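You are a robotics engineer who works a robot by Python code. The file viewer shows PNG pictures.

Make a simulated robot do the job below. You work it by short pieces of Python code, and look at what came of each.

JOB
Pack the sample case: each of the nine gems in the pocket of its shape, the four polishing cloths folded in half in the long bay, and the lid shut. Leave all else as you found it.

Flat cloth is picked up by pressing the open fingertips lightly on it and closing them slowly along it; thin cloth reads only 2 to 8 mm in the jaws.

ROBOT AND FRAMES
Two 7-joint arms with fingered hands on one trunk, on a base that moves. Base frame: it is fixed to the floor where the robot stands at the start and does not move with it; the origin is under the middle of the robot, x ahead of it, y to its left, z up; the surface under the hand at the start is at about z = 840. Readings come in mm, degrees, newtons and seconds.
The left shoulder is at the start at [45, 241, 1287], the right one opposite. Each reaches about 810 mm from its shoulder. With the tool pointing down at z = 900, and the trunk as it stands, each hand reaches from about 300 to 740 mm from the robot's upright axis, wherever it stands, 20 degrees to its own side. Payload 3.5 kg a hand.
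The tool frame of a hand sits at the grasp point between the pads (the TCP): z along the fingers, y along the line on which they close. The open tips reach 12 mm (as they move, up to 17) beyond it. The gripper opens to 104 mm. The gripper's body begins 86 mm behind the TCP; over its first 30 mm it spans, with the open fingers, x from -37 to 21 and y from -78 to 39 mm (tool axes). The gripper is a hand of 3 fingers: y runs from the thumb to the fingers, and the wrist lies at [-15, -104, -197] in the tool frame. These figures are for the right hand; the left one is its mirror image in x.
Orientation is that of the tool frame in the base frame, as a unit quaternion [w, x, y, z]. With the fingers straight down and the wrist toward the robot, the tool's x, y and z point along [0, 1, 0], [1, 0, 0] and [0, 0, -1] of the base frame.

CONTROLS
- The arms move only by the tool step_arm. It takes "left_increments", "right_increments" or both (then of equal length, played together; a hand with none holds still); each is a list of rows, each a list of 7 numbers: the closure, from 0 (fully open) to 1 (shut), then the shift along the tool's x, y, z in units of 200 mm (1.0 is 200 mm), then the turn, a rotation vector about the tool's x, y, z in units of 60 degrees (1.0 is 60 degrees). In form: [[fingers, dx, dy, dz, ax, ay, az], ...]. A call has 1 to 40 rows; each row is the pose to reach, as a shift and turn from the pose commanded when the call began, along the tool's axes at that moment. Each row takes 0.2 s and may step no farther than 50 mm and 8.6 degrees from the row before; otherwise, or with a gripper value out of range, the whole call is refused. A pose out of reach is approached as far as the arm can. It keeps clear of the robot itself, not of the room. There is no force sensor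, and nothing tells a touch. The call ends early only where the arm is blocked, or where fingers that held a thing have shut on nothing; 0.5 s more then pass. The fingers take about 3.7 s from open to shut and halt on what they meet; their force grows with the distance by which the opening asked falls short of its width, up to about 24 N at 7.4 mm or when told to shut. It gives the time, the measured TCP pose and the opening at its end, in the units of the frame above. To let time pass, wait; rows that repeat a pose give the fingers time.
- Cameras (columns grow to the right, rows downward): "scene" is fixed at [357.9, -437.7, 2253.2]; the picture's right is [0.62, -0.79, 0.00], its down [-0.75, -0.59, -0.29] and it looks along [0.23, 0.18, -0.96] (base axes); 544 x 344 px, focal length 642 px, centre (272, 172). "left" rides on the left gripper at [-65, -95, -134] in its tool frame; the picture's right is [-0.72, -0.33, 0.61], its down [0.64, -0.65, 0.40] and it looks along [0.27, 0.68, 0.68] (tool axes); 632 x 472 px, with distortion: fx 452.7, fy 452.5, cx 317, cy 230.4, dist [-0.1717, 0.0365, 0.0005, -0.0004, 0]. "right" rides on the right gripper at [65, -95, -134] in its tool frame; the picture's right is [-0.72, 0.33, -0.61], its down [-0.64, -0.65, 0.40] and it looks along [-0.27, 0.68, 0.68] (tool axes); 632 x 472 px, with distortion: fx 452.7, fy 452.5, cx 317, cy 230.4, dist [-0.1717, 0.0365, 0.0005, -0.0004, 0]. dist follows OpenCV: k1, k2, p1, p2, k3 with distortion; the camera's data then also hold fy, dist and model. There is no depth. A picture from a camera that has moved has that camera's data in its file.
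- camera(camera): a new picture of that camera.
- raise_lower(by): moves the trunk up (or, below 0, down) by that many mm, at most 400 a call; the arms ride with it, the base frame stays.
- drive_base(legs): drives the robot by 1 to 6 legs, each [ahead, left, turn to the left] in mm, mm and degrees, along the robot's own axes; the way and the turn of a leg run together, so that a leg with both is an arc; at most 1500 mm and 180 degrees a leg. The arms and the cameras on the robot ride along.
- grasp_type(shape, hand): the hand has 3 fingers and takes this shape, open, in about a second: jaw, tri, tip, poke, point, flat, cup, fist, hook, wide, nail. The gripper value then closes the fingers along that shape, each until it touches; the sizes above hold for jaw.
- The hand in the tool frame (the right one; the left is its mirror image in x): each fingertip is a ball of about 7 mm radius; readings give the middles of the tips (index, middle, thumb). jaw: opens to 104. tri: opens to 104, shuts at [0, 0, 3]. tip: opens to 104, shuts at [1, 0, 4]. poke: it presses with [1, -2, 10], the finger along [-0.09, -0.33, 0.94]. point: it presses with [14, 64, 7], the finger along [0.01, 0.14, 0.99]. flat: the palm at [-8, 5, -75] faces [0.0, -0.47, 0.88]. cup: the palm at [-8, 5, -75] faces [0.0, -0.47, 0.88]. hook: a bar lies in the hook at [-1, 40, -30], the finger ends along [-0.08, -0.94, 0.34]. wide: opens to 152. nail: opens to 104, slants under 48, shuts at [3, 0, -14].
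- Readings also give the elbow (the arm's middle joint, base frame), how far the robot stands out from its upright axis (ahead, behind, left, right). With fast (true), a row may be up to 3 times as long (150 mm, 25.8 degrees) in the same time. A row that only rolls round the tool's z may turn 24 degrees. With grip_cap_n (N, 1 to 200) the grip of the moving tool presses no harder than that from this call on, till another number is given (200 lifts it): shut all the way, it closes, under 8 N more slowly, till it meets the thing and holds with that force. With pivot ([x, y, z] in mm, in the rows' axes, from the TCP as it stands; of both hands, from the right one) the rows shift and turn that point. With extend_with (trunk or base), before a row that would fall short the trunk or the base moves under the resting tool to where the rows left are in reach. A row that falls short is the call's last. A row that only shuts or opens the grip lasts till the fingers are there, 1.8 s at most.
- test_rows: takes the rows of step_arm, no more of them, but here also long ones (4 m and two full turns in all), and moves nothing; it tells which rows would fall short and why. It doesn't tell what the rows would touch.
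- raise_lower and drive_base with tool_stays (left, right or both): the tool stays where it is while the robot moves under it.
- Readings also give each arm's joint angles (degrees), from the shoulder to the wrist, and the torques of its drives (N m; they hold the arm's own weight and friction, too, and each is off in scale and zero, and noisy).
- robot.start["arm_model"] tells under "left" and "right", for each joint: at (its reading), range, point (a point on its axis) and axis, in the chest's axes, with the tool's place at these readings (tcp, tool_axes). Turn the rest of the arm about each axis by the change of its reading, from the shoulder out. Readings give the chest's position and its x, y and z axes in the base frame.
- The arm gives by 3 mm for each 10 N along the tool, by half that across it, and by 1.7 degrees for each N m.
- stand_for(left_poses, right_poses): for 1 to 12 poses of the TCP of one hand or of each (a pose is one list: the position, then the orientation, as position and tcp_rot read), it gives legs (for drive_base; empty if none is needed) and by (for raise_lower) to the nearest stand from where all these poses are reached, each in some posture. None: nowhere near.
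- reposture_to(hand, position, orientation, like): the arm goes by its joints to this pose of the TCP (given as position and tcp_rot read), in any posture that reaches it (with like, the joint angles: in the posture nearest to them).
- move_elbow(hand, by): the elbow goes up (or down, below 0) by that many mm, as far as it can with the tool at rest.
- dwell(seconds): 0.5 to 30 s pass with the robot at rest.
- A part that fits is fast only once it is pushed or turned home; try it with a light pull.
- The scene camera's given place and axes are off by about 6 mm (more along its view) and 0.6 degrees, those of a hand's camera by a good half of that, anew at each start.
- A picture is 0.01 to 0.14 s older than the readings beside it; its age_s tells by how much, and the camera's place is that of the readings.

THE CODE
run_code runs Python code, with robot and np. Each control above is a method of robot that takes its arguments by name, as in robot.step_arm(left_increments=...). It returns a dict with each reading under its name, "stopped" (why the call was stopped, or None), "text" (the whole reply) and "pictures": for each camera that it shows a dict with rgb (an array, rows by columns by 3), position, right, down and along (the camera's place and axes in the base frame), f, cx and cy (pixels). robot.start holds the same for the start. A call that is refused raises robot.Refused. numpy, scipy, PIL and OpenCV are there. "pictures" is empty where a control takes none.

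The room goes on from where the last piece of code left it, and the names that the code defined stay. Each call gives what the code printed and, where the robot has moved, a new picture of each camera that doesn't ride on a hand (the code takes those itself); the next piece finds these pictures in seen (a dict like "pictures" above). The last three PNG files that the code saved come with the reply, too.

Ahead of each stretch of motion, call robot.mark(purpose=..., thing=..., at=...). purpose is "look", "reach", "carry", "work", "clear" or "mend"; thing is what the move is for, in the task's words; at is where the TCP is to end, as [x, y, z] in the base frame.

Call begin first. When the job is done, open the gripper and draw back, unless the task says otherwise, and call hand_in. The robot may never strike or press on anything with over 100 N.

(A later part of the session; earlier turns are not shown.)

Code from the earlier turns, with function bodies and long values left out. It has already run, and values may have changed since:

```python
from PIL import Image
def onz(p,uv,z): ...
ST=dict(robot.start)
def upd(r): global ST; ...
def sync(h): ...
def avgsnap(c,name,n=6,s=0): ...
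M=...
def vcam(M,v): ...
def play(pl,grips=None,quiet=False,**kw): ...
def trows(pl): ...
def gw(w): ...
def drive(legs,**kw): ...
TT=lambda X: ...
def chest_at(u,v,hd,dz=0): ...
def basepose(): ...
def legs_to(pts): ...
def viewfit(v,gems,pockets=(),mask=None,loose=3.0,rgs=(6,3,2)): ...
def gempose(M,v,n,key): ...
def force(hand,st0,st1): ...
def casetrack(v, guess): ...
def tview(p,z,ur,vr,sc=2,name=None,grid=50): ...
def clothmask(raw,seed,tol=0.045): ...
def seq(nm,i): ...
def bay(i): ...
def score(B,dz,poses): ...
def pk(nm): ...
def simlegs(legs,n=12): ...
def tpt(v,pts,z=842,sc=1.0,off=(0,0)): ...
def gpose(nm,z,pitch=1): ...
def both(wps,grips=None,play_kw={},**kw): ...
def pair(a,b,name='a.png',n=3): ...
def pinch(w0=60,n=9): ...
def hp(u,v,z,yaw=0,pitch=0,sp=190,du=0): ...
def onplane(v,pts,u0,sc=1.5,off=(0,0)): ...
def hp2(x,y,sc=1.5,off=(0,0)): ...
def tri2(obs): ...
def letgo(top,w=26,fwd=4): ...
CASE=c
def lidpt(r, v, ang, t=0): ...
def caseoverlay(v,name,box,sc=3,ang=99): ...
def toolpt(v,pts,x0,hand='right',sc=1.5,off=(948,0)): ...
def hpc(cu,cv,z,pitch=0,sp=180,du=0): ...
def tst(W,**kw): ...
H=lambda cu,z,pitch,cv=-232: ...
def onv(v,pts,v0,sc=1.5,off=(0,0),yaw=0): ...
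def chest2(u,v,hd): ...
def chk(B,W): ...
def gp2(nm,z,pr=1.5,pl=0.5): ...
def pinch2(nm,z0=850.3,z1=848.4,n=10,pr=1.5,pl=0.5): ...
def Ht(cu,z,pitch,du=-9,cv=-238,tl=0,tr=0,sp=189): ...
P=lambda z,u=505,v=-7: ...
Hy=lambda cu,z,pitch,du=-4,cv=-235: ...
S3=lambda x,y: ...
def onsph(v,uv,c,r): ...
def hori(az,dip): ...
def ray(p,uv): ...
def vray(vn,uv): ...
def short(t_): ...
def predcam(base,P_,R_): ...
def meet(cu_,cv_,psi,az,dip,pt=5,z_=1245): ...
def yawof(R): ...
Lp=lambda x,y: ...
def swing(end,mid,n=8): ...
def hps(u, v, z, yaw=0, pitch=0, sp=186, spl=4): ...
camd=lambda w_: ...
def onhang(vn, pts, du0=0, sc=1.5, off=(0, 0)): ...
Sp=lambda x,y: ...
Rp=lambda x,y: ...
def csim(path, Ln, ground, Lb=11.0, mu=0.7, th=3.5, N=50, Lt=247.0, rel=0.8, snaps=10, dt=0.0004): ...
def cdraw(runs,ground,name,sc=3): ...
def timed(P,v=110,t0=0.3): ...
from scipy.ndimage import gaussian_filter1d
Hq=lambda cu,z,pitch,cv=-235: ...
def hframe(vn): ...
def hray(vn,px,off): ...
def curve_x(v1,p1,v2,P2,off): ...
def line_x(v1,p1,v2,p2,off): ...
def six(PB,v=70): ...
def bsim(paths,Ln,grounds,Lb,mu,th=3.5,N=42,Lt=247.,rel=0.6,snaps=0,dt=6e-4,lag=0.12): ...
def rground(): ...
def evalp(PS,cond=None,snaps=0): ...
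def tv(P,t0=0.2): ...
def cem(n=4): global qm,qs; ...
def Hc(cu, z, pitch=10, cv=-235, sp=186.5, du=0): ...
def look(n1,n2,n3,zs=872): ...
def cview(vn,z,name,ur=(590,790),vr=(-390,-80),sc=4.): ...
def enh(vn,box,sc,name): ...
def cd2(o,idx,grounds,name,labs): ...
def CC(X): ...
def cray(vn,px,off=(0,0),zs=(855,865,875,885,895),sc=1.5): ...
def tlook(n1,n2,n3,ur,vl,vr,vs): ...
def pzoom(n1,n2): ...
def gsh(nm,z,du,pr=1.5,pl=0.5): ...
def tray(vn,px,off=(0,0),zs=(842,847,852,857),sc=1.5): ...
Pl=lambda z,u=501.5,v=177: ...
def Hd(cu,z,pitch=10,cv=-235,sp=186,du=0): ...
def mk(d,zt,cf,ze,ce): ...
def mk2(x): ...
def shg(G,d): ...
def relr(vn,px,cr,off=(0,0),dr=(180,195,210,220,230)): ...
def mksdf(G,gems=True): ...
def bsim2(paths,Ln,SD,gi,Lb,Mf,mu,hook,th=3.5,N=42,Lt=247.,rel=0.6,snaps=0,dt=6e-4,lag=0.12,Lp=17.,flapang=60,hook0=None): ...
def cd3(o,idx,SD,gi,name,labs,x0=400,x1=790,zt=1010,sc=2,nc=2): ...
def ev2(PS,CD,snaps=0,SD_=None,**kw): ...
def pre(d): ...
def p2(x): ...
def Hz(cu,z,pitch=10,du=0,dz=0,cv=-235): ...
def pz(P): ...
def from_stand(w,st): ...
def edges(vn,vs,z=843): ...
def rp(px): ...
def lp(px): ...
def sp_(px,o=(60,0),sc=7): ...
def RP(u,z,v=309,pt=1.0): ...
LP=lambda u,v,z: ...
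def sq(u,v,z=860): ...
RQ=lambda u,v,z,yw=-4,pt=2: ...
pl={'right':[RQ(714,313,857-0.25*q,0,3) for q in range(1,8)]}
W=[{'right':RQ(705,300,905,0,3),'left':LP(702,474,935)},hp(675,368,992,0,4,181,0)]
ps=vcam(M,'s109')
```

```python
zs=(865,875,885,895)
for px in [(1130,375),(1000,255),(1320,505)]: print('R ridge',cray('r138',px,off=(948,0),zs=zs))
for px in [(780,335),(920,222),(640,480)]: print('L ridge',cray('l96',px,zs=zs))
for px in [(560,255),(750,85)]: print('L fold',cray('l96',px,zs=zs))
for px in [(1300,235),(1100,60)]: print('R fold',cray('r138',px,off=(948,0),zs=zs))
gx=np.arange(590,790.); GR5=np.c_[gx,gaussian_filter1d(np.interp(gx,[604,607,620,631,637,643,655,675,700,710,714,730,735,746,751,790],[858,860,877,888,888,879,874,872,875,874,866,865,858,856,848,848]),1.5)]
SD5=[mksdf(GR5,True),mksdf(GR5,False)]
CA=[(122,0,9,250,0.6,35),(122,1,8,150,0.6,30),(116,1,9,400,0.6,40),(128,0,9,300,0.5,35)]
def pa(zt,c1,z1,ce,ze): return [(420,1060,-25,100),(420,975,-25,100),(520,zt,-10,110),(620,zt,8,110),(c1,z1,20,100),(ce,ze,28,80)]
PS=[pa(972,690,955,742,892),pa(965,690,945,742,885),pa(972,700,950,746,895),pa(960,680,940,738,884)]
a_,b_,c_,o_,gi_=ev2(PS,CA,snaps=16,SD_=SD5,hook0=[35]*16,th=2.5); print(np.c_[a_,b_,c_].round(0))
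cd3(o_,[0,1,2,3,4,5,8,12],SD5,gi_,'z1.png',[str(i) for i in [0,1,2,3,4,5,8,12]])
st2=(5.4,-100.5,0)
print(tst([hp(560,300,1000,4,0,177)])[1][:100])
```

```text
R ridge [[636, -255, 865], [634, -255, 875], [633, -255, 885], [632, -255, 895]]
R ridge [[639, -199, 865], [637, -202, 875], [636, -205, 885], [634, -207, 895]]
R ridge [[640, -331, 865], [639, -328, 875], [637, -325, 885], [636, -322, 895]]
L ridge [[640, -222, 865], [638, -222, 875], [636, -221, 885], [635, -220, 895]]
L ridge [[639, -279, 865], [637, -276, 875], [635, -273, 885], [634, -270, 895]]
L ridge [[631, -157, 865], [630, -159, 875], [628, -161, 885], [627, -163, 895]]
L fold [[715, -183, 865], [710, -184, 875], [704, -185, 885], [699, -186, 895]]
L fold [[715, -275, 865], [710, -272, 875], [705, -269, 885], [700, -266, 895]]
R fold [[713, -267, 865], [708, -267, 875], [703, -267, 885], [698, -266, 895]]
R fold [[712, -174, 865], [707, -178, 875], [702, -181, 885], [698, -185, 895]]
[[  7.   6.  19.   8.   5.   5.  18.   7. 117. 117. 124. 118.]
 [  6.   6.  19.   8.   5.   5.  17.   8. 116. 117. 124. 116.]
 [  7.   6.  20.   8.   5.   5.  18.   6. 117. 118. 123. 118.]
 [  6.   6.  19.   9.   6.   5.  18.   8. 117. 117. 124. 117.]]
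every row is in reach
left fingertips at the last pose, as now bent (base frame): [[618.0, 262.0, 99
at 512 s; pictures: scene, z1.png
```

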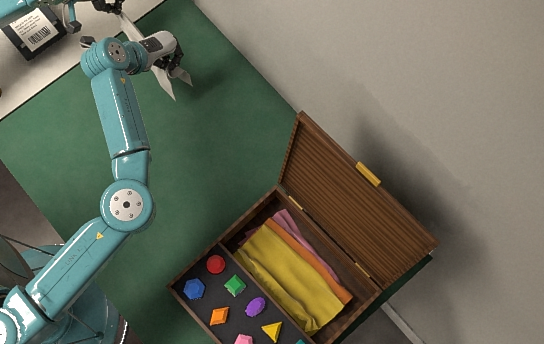

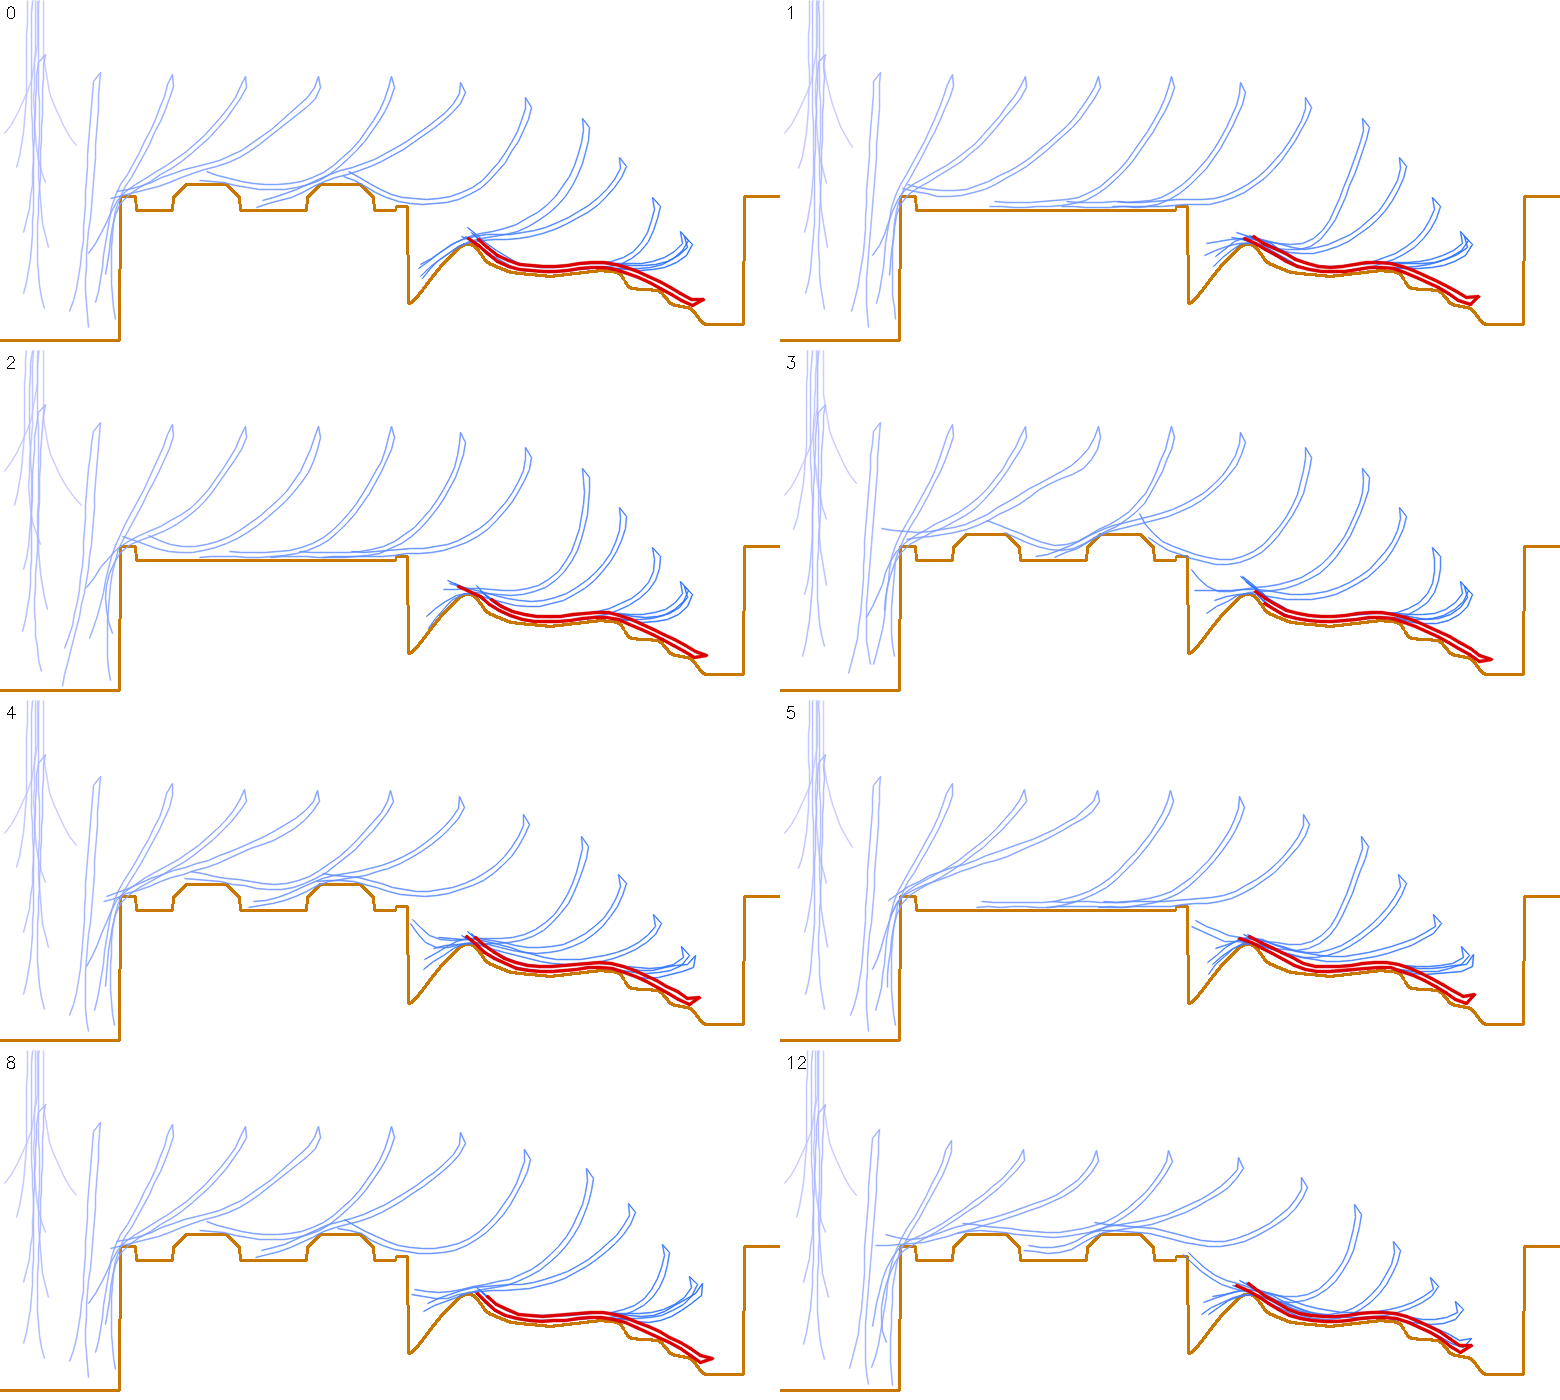

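```python
st2=(6,-100,0)
def Hw(cu,z,pitch=10,du=0,cv=-237): return Hd(cu,z,pitch,cv,177.5,du)
w=from_stand(hp(520,-130,1000,3,-4,177.5),st2); print({hd:TT(w[hd][0]).round() for hd in w}); print(tst([w])[1][:200])
robot.mark(purpose='carry',thing='white polishing cloth',at=[float(x) for x in Hw(742,890,28)['right'][0]])
r=both([w],play_kw=dict(quiet=True),v=30,v0=10,v1=8,acc=8)
if r is not None:
    r=upd(robot.raise_lower(by=150)); print(r['stopped']); sync('left'); sync('right')
    for hd in('right','left'): print(hd,ST[hd+'_gripper_width'],ST[hd+'_fingertips'],TT(np.array(ST[hd+'_position'])))
    pair('r152','l110',n=2)
```

```text
{'right': array([[ 535.,  157., 1000.]]), 'left': array([[ 505.,  332., 1000.]])}
every row is in reach
left fingertips at the last pose, as now bent (base frame): [[559.0, 217.0, 996.0], [570.0, 233.0, 995.0], [557.0, 226.0, 998.0]]
right fingertips at the last pose, as now bent (
None
right 0.0 [[5.5, 0.8, 4.2], [-11.9, 0.9, 4.2], [-1.4, -7.3, 3.3]] [[ 536.02  157.26 1147.7 ]]
left 0.0 [[-5.3, -3.8, 1.9], [11.3, 7.0, 3.0], [2.6, -5.0, 0.9]] [[ 506.4   332.39 1146.6 ]]
at 518 s; pictures: scene, a.png
```

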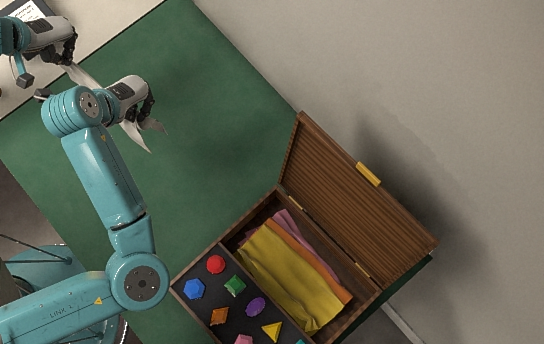

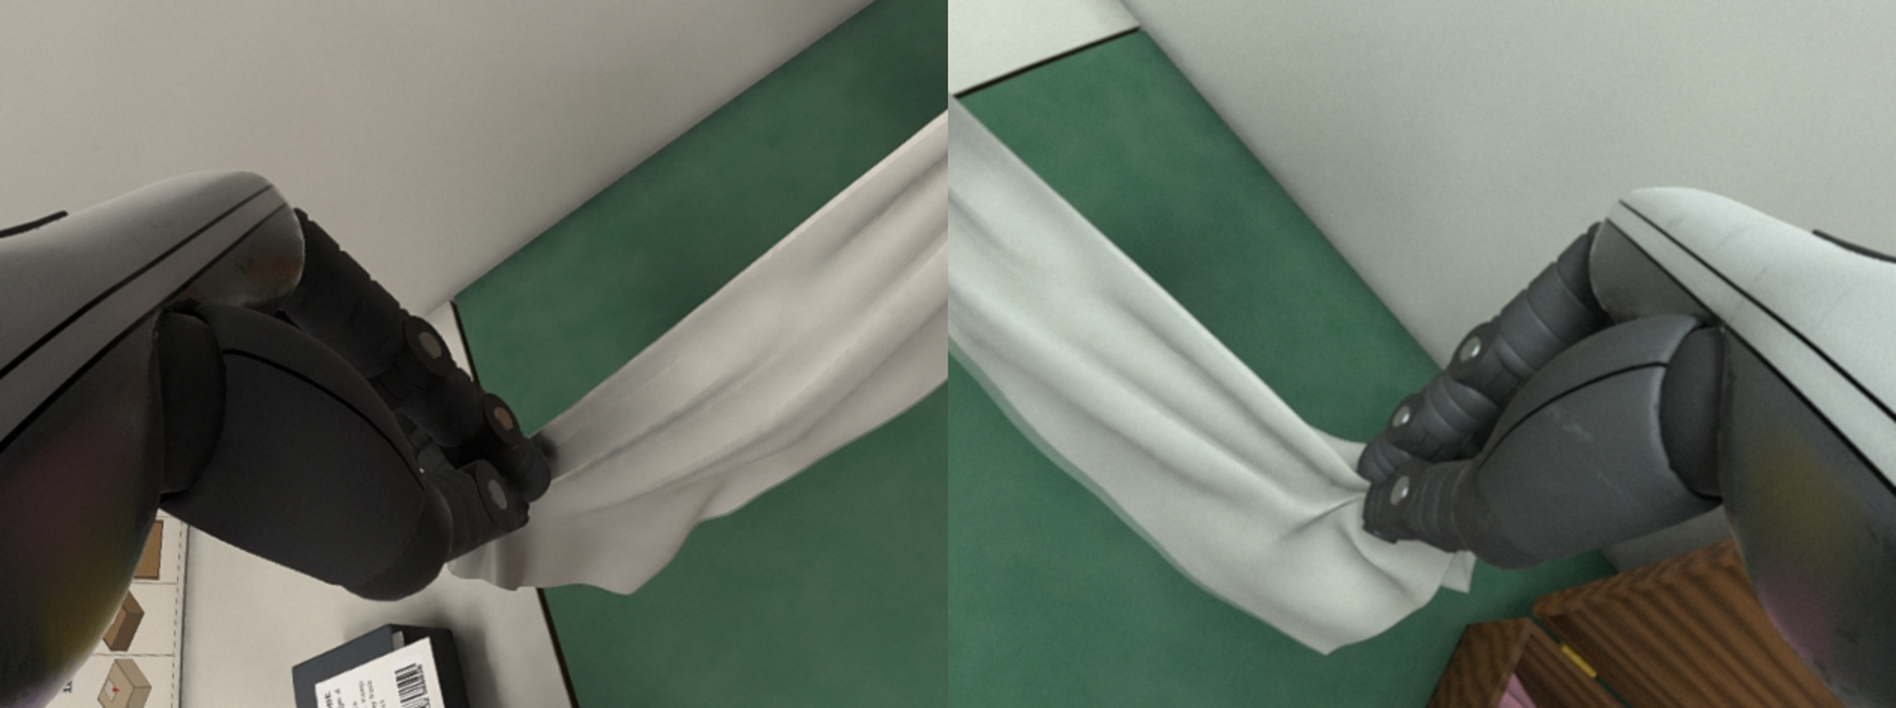

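```python
drive(legs_to([st2])); print(basepose())
for hd in('right','left'): print(hd,ST[hd+'_gripper_width'],ST[hd+'_fingertips'],TT(np.array(ST[hd+'_position'])))
Ww=[Hw(450,1075,-18,cv=-215),Hw(414,1045,-25),Hw(414,964,-25),Hw(520,962,-10),Hw(620,962,8),Hw(692,948,20),Hw(735,905,27)]
print(tst(Ww+[Hw(742,886,30)],v=22,v0=10,v1=8,acc=8,blend=16)[1][:500])
pair('r153','l111',n=2); avgsnap('scene','s111',4); enh('s111',(90,150,330,344),6,'z1.png'); print(casetrack('s111',CASE) if False else '')
```

```text
base [-19.1, -102.4, -12.5] stands out [570.0, 240.0, 340.0, 430.0] stopped None
left t=521.1 pos [ 494.  -150.6 1148. ] yaw -9.6 z-axis [ -7.3   0.6 -99.7] w 0.0 q [  70.   11.  -47.  101.   34. -115.   57.] stopped: None
right t=521.1 pos [ 465.9 -325.7 1148.8] yaw -9.2 z-axis [ -6.4   1.1 -99.8] w 0.0 q [  77.   27.  -55.  104.   49. -103.   55.] stopped: None
[   2.12 -104.14   -0.77]
right 0.0 [[5.5, 0.8, 4.2], [-11.9, 0.9, 4.2], [-1.4, -7.3, 3.3]] [[ 522.39 -224.18 1148.8 ]]
left 0.0 [[-5.3, -3.8, 1.9], [11.3, 7.0, 3.0], [2.6, -5.0, 0.9]] [[ 514.3   -47.02 1148.  ]]
every row is in reach
left fingertips at the last pose, as now bent (base frame): [[613.0, -274.0, 884.0], [625.0, -258.0, 889.0], [613.0, -265.0, 885.0]]
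right fingertips at the last pose, as now bent (base frame): [[594.0, -439.0, 885.0], [591.0, -458.0, 885.0], [586.0, -445.0, 881.0]]
at 524 s; pictures: scene, a.png, z1.png
```

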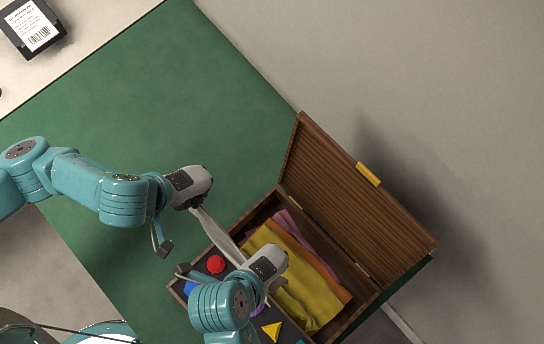

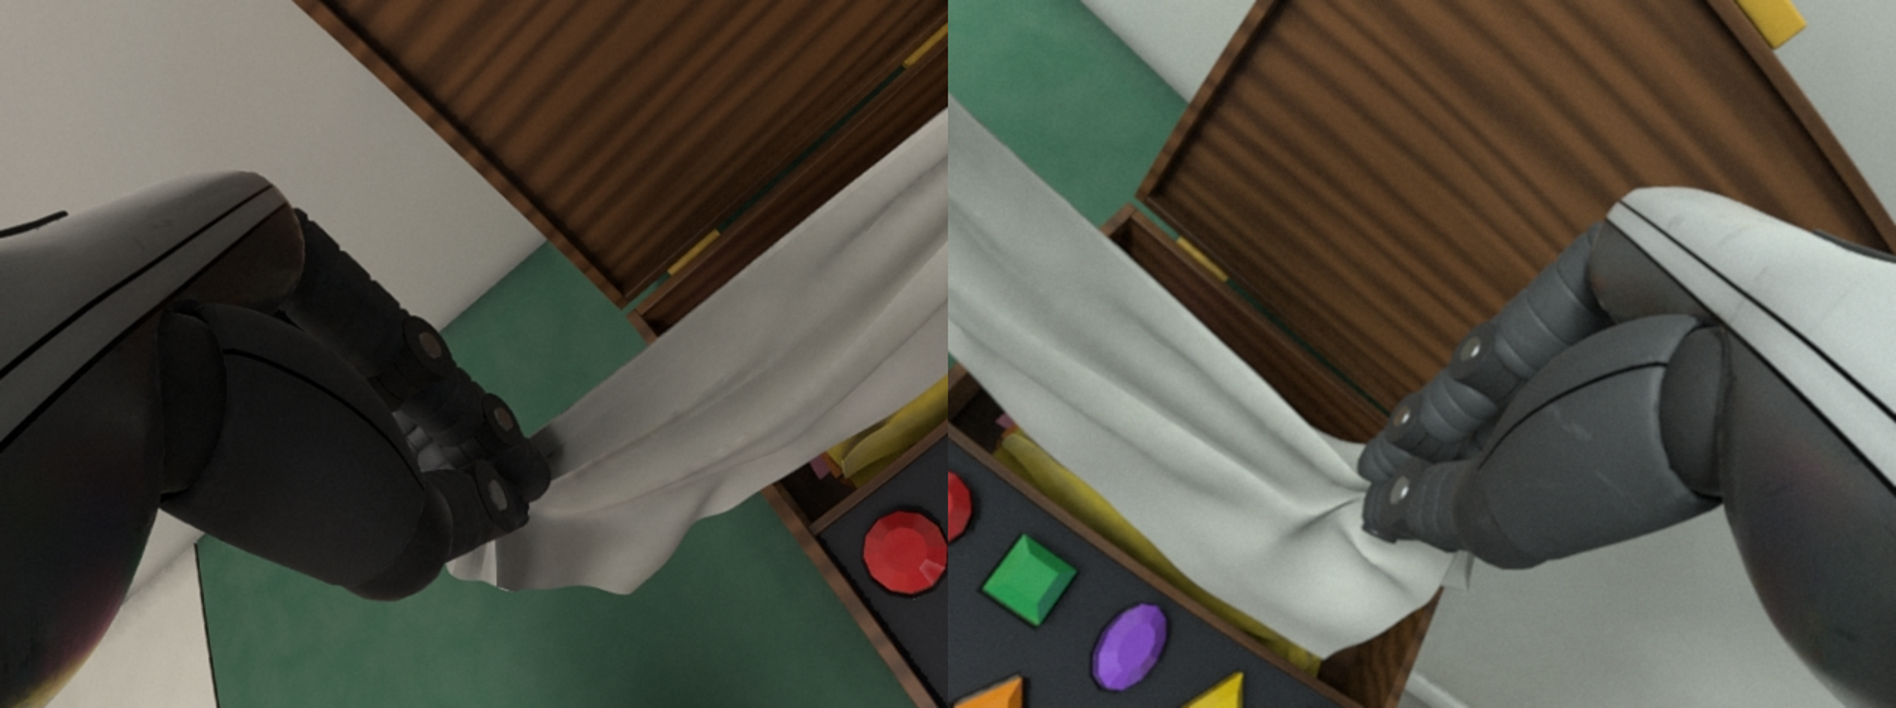

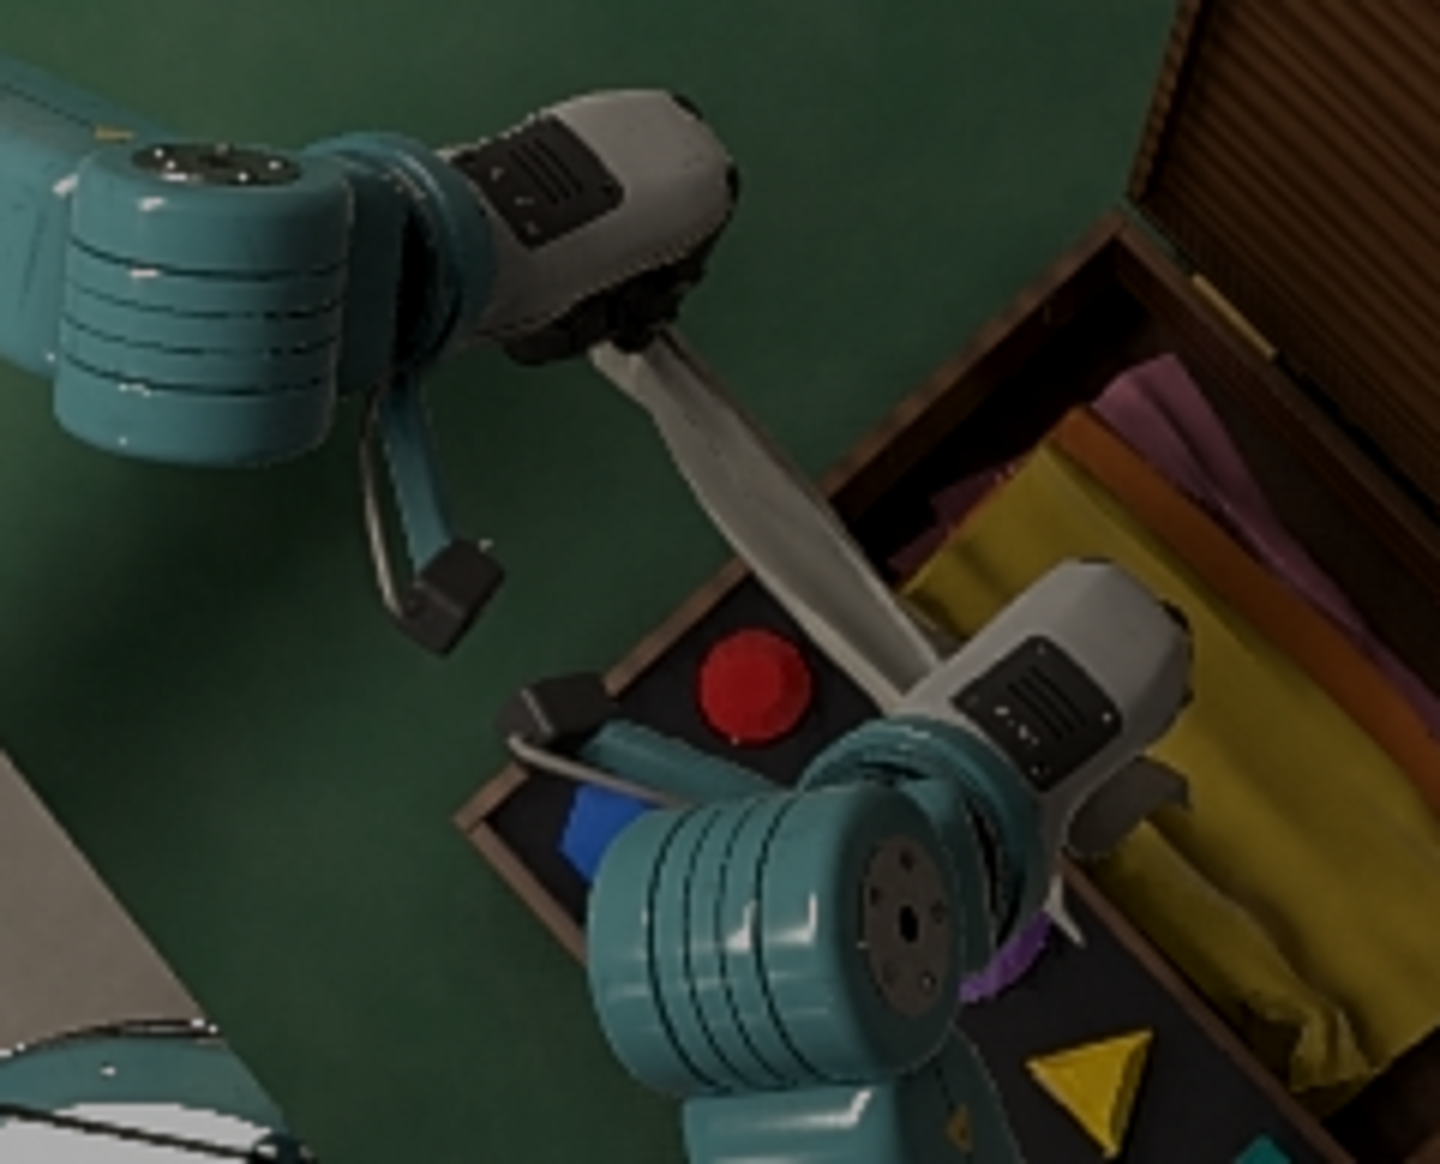

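```python
def Hw(cu,z,pitch=10,du=0,cv=-232): return Hd(cu,z,pitch,cv,177.5,du)
Ww=[Hw(450,1078,-18,cv=-205),Hw(413,1045,-25),Hw(413,962,-25),Hw(520,960,-10),Hw(620,958,8),Hw(690,942,20),Hw(728,908,26)]
robot.mark(purpose='carry',thing='white polishing cloth',at=[float(x) for x in Ww[-1]['right'][0]])
r=both(Ww,play_kw=dict(quiet=True),v=22,v0=10,v1=6,acc=6,blend=16)
for hd in('right','left'): print(hd,ST[hd+'_gripper_width'],ST[hd+'_fingertips'],CC(np.array(ST[hd+'_position'])))
pair('r154','l112',n=3); avgsnap('scene','s112',6); cview('s112',885,'z1.png',ur=(480,790),sc=3.6)
```

```text
right 0.0 [[5.5, 0.8, 4.2], [-11.9, 0.9, 4.2], [-2.3, -7.2, 4.2]] [[ 731.15 -320.34  909.3 ]]
left 0.0 [[-5.3, -3.8, 1.9], [11.3, 7.0, 3.0], [2.6, -5.0, 0.9]] [[ 731.69 -142.98  909.4 ]]
at 531 s; pictures: scene, a.png, z1.png
```

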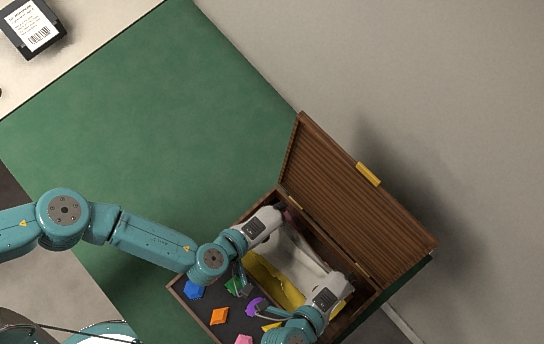

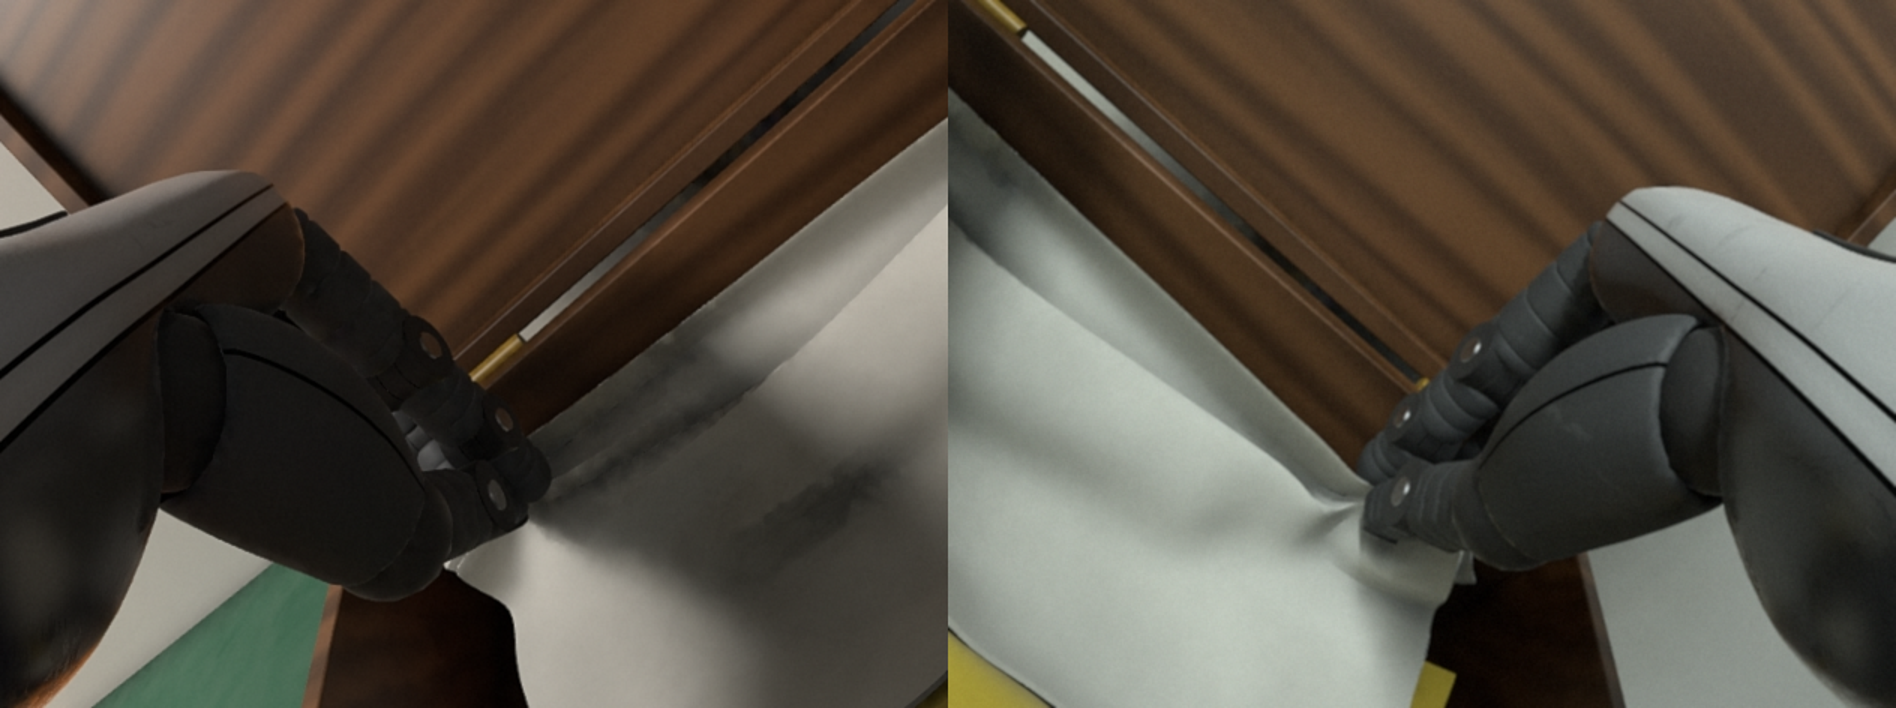

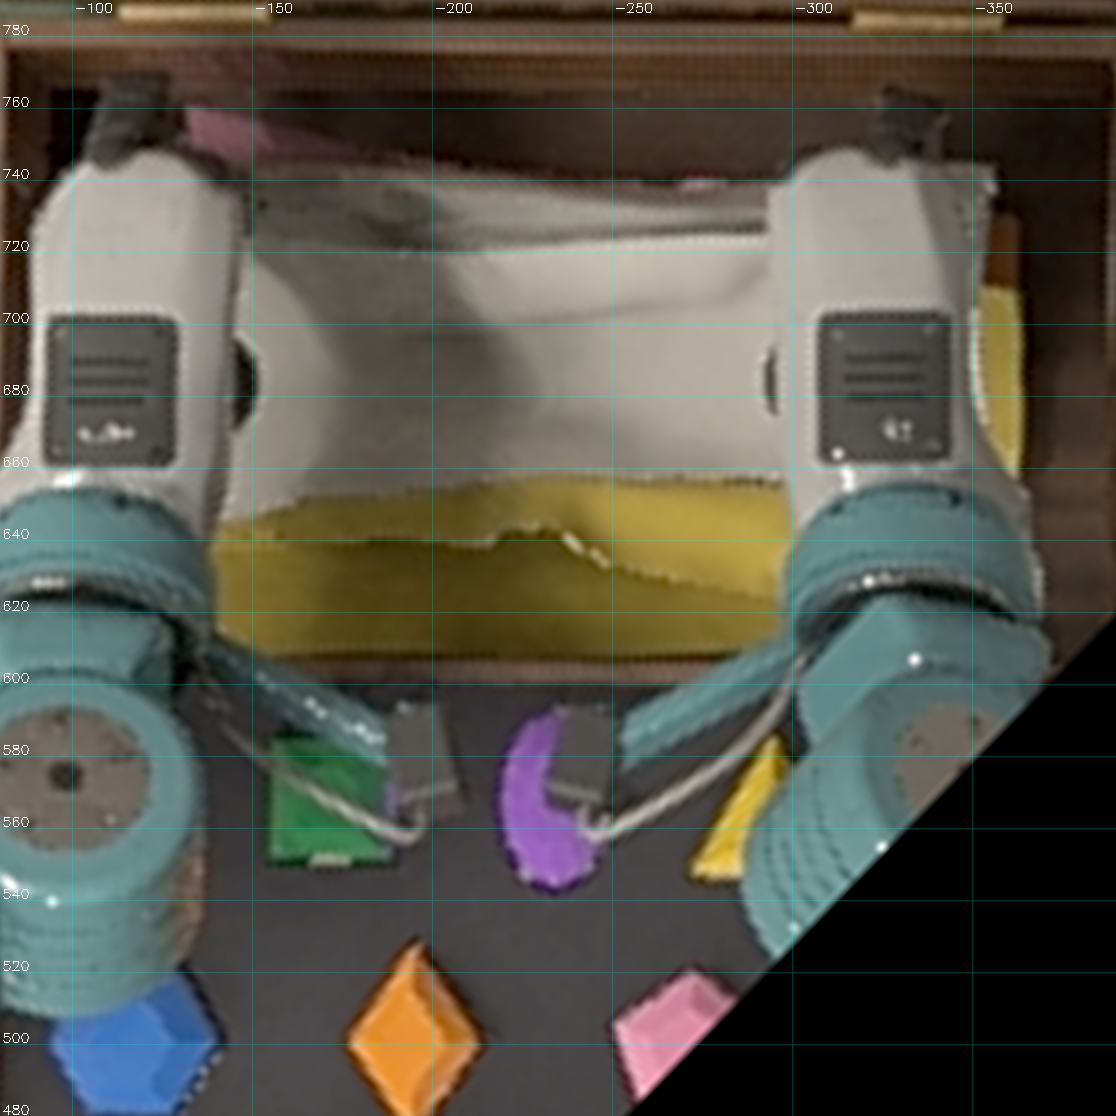

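```python
avgsnap('scene','s113',16)
im=cview('s113',885,None,ur=(595,775),vr=(-375,-105),sc=6.5); Image.fromarray(im).save('z1.png')
enh('r154',(0,330,400,472),4,'z2.png'); enh('l112',(330,300,632,472),5,'z3.png')
```

```text
at 531 s; pictures: z1.png, z2.png, z3.png
```

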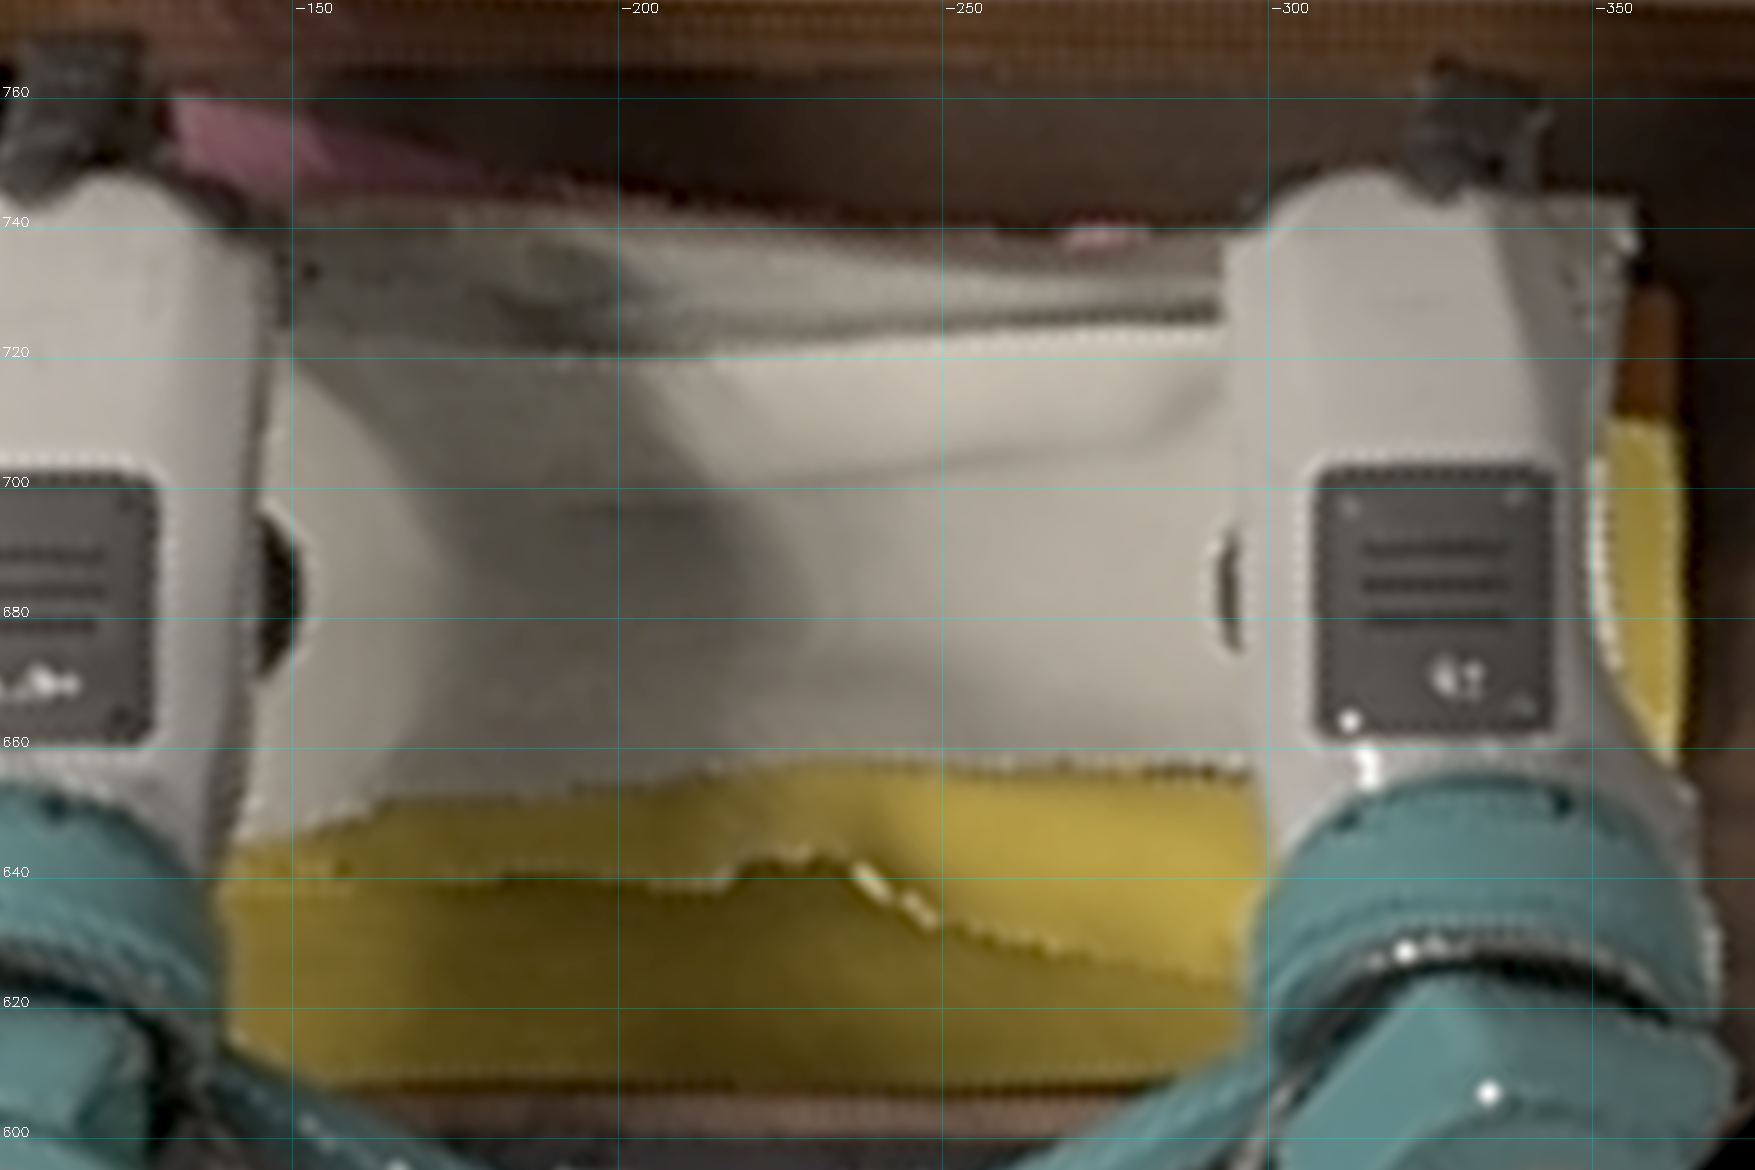

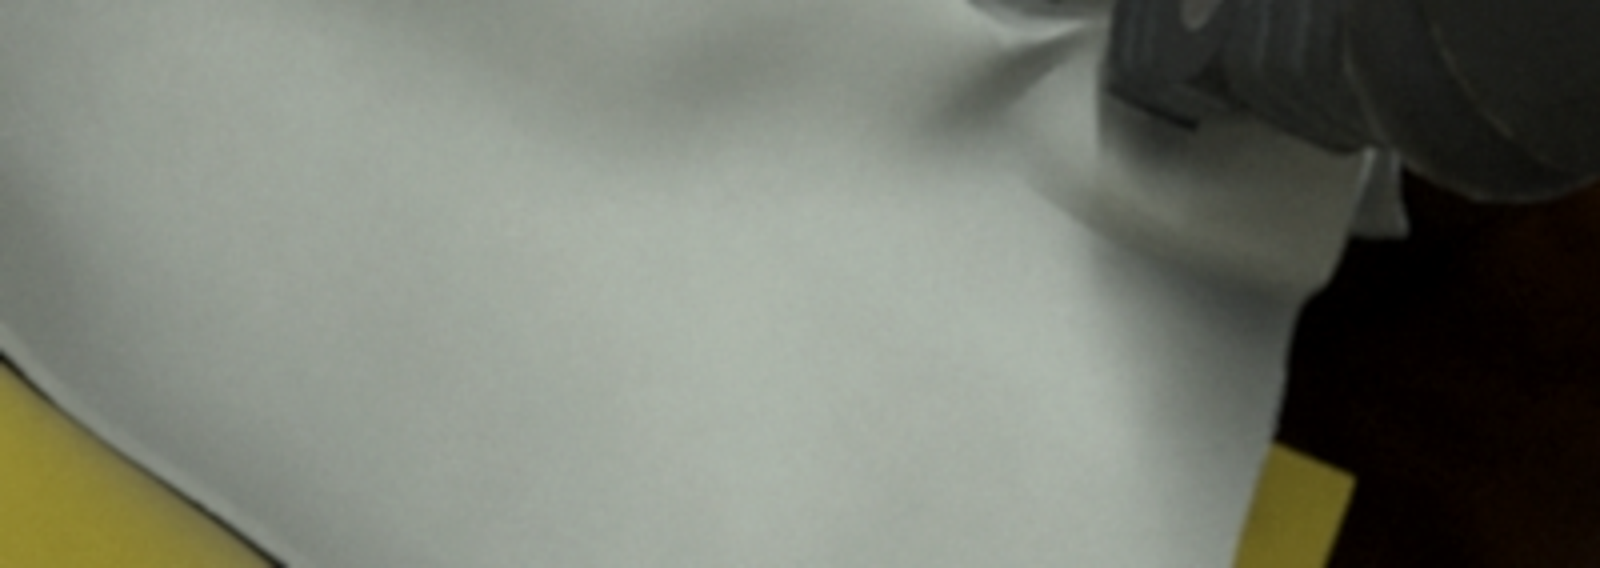

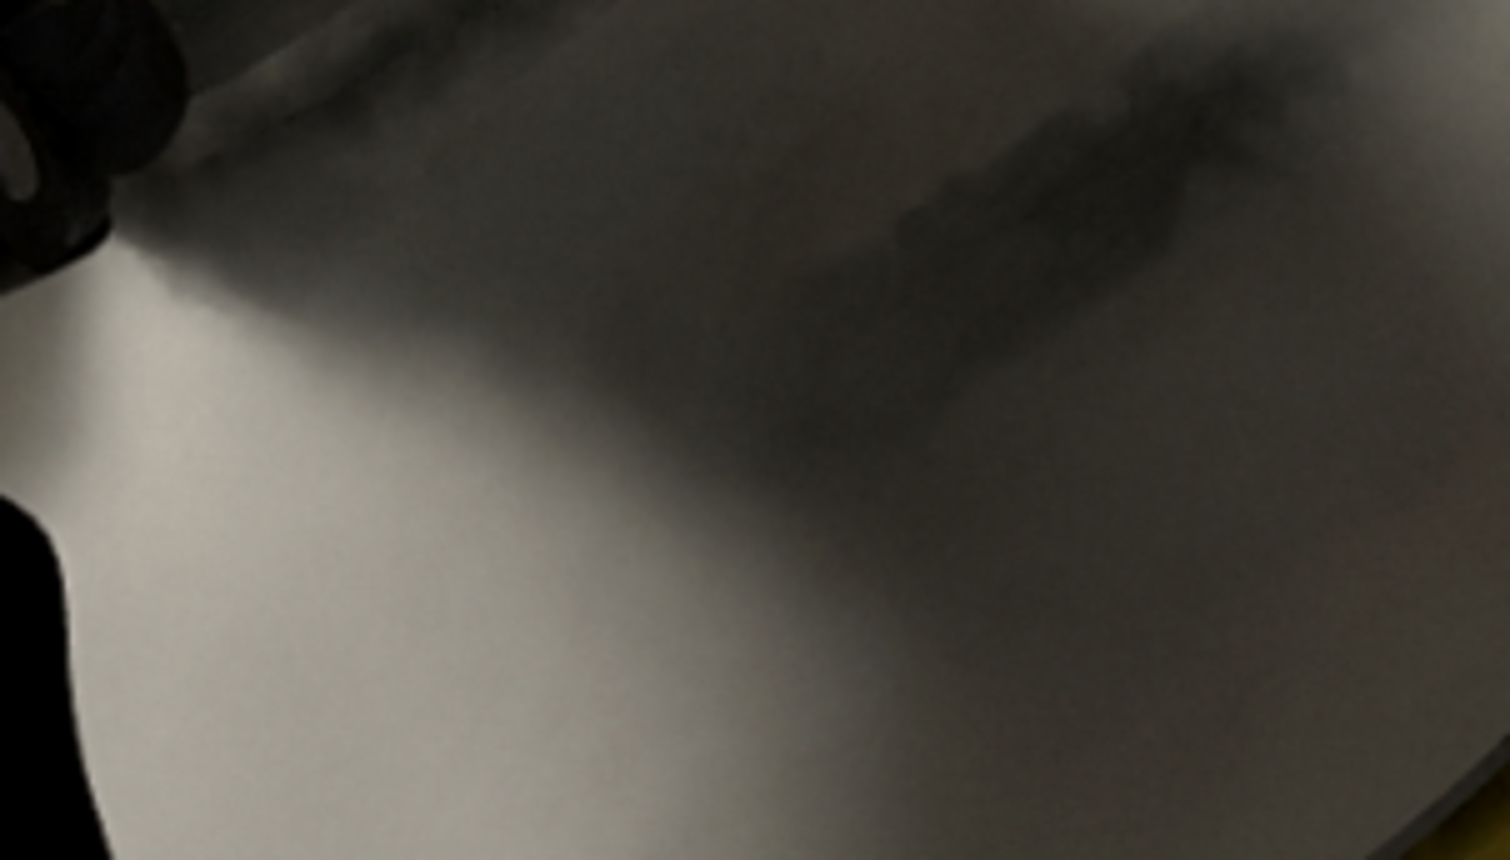

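```python
robot.mark(purpose='clear',thing='white polishing cloth',at=[float(x) for x in Hw(700,985,5)['right'][0]])
G=[Hw(733,902,28),Hw(737,895,30)]
play({hd:[g[hd] for g in G] for hd in('right','left')},quiet=True)
G=[Hw(737,895,30),Hw(737,895,30),Hw(736,895,30),Hw(735,896,30),Hw(734,898,30),Hw(732,903,30),Hw(729,912,30),Hw(724,926,28),Hw(716,944,24),Hw(706,960,18),Hw(696,972,11),Hw(688,980,4),Hw(684,982,0)]
pl={hd:[g[hd] for g in G] for hd in('right','left')}; t=trows(pl); print(t[:80])
play(pl,{'right':gw(20),'left':gw(20)},quiet=True)
for hd in('right','left'): print(hd,ST[hd+'_gripper_width'],ST[hd+'_fingertips'])
pair('r155','l113',n=3); avgsnap('scene','s114',8); cview('s114',885,'z1.png')
```

```text
every row is in reach
left fingertips at the last pose, as now bent (base frame)
right 21.8 [[6.3, 16.9, 3.4], [-11.2, 16.7, 3.7], [0.4, -17.9, 2.5]]
left 20.2 [[-6.1, 16.5, 3.7], [11.5, 17.2, 3.5], [0.7, -18.5, 2.6]]
at 536 s; pictures: scene, a.png, z1.png
```

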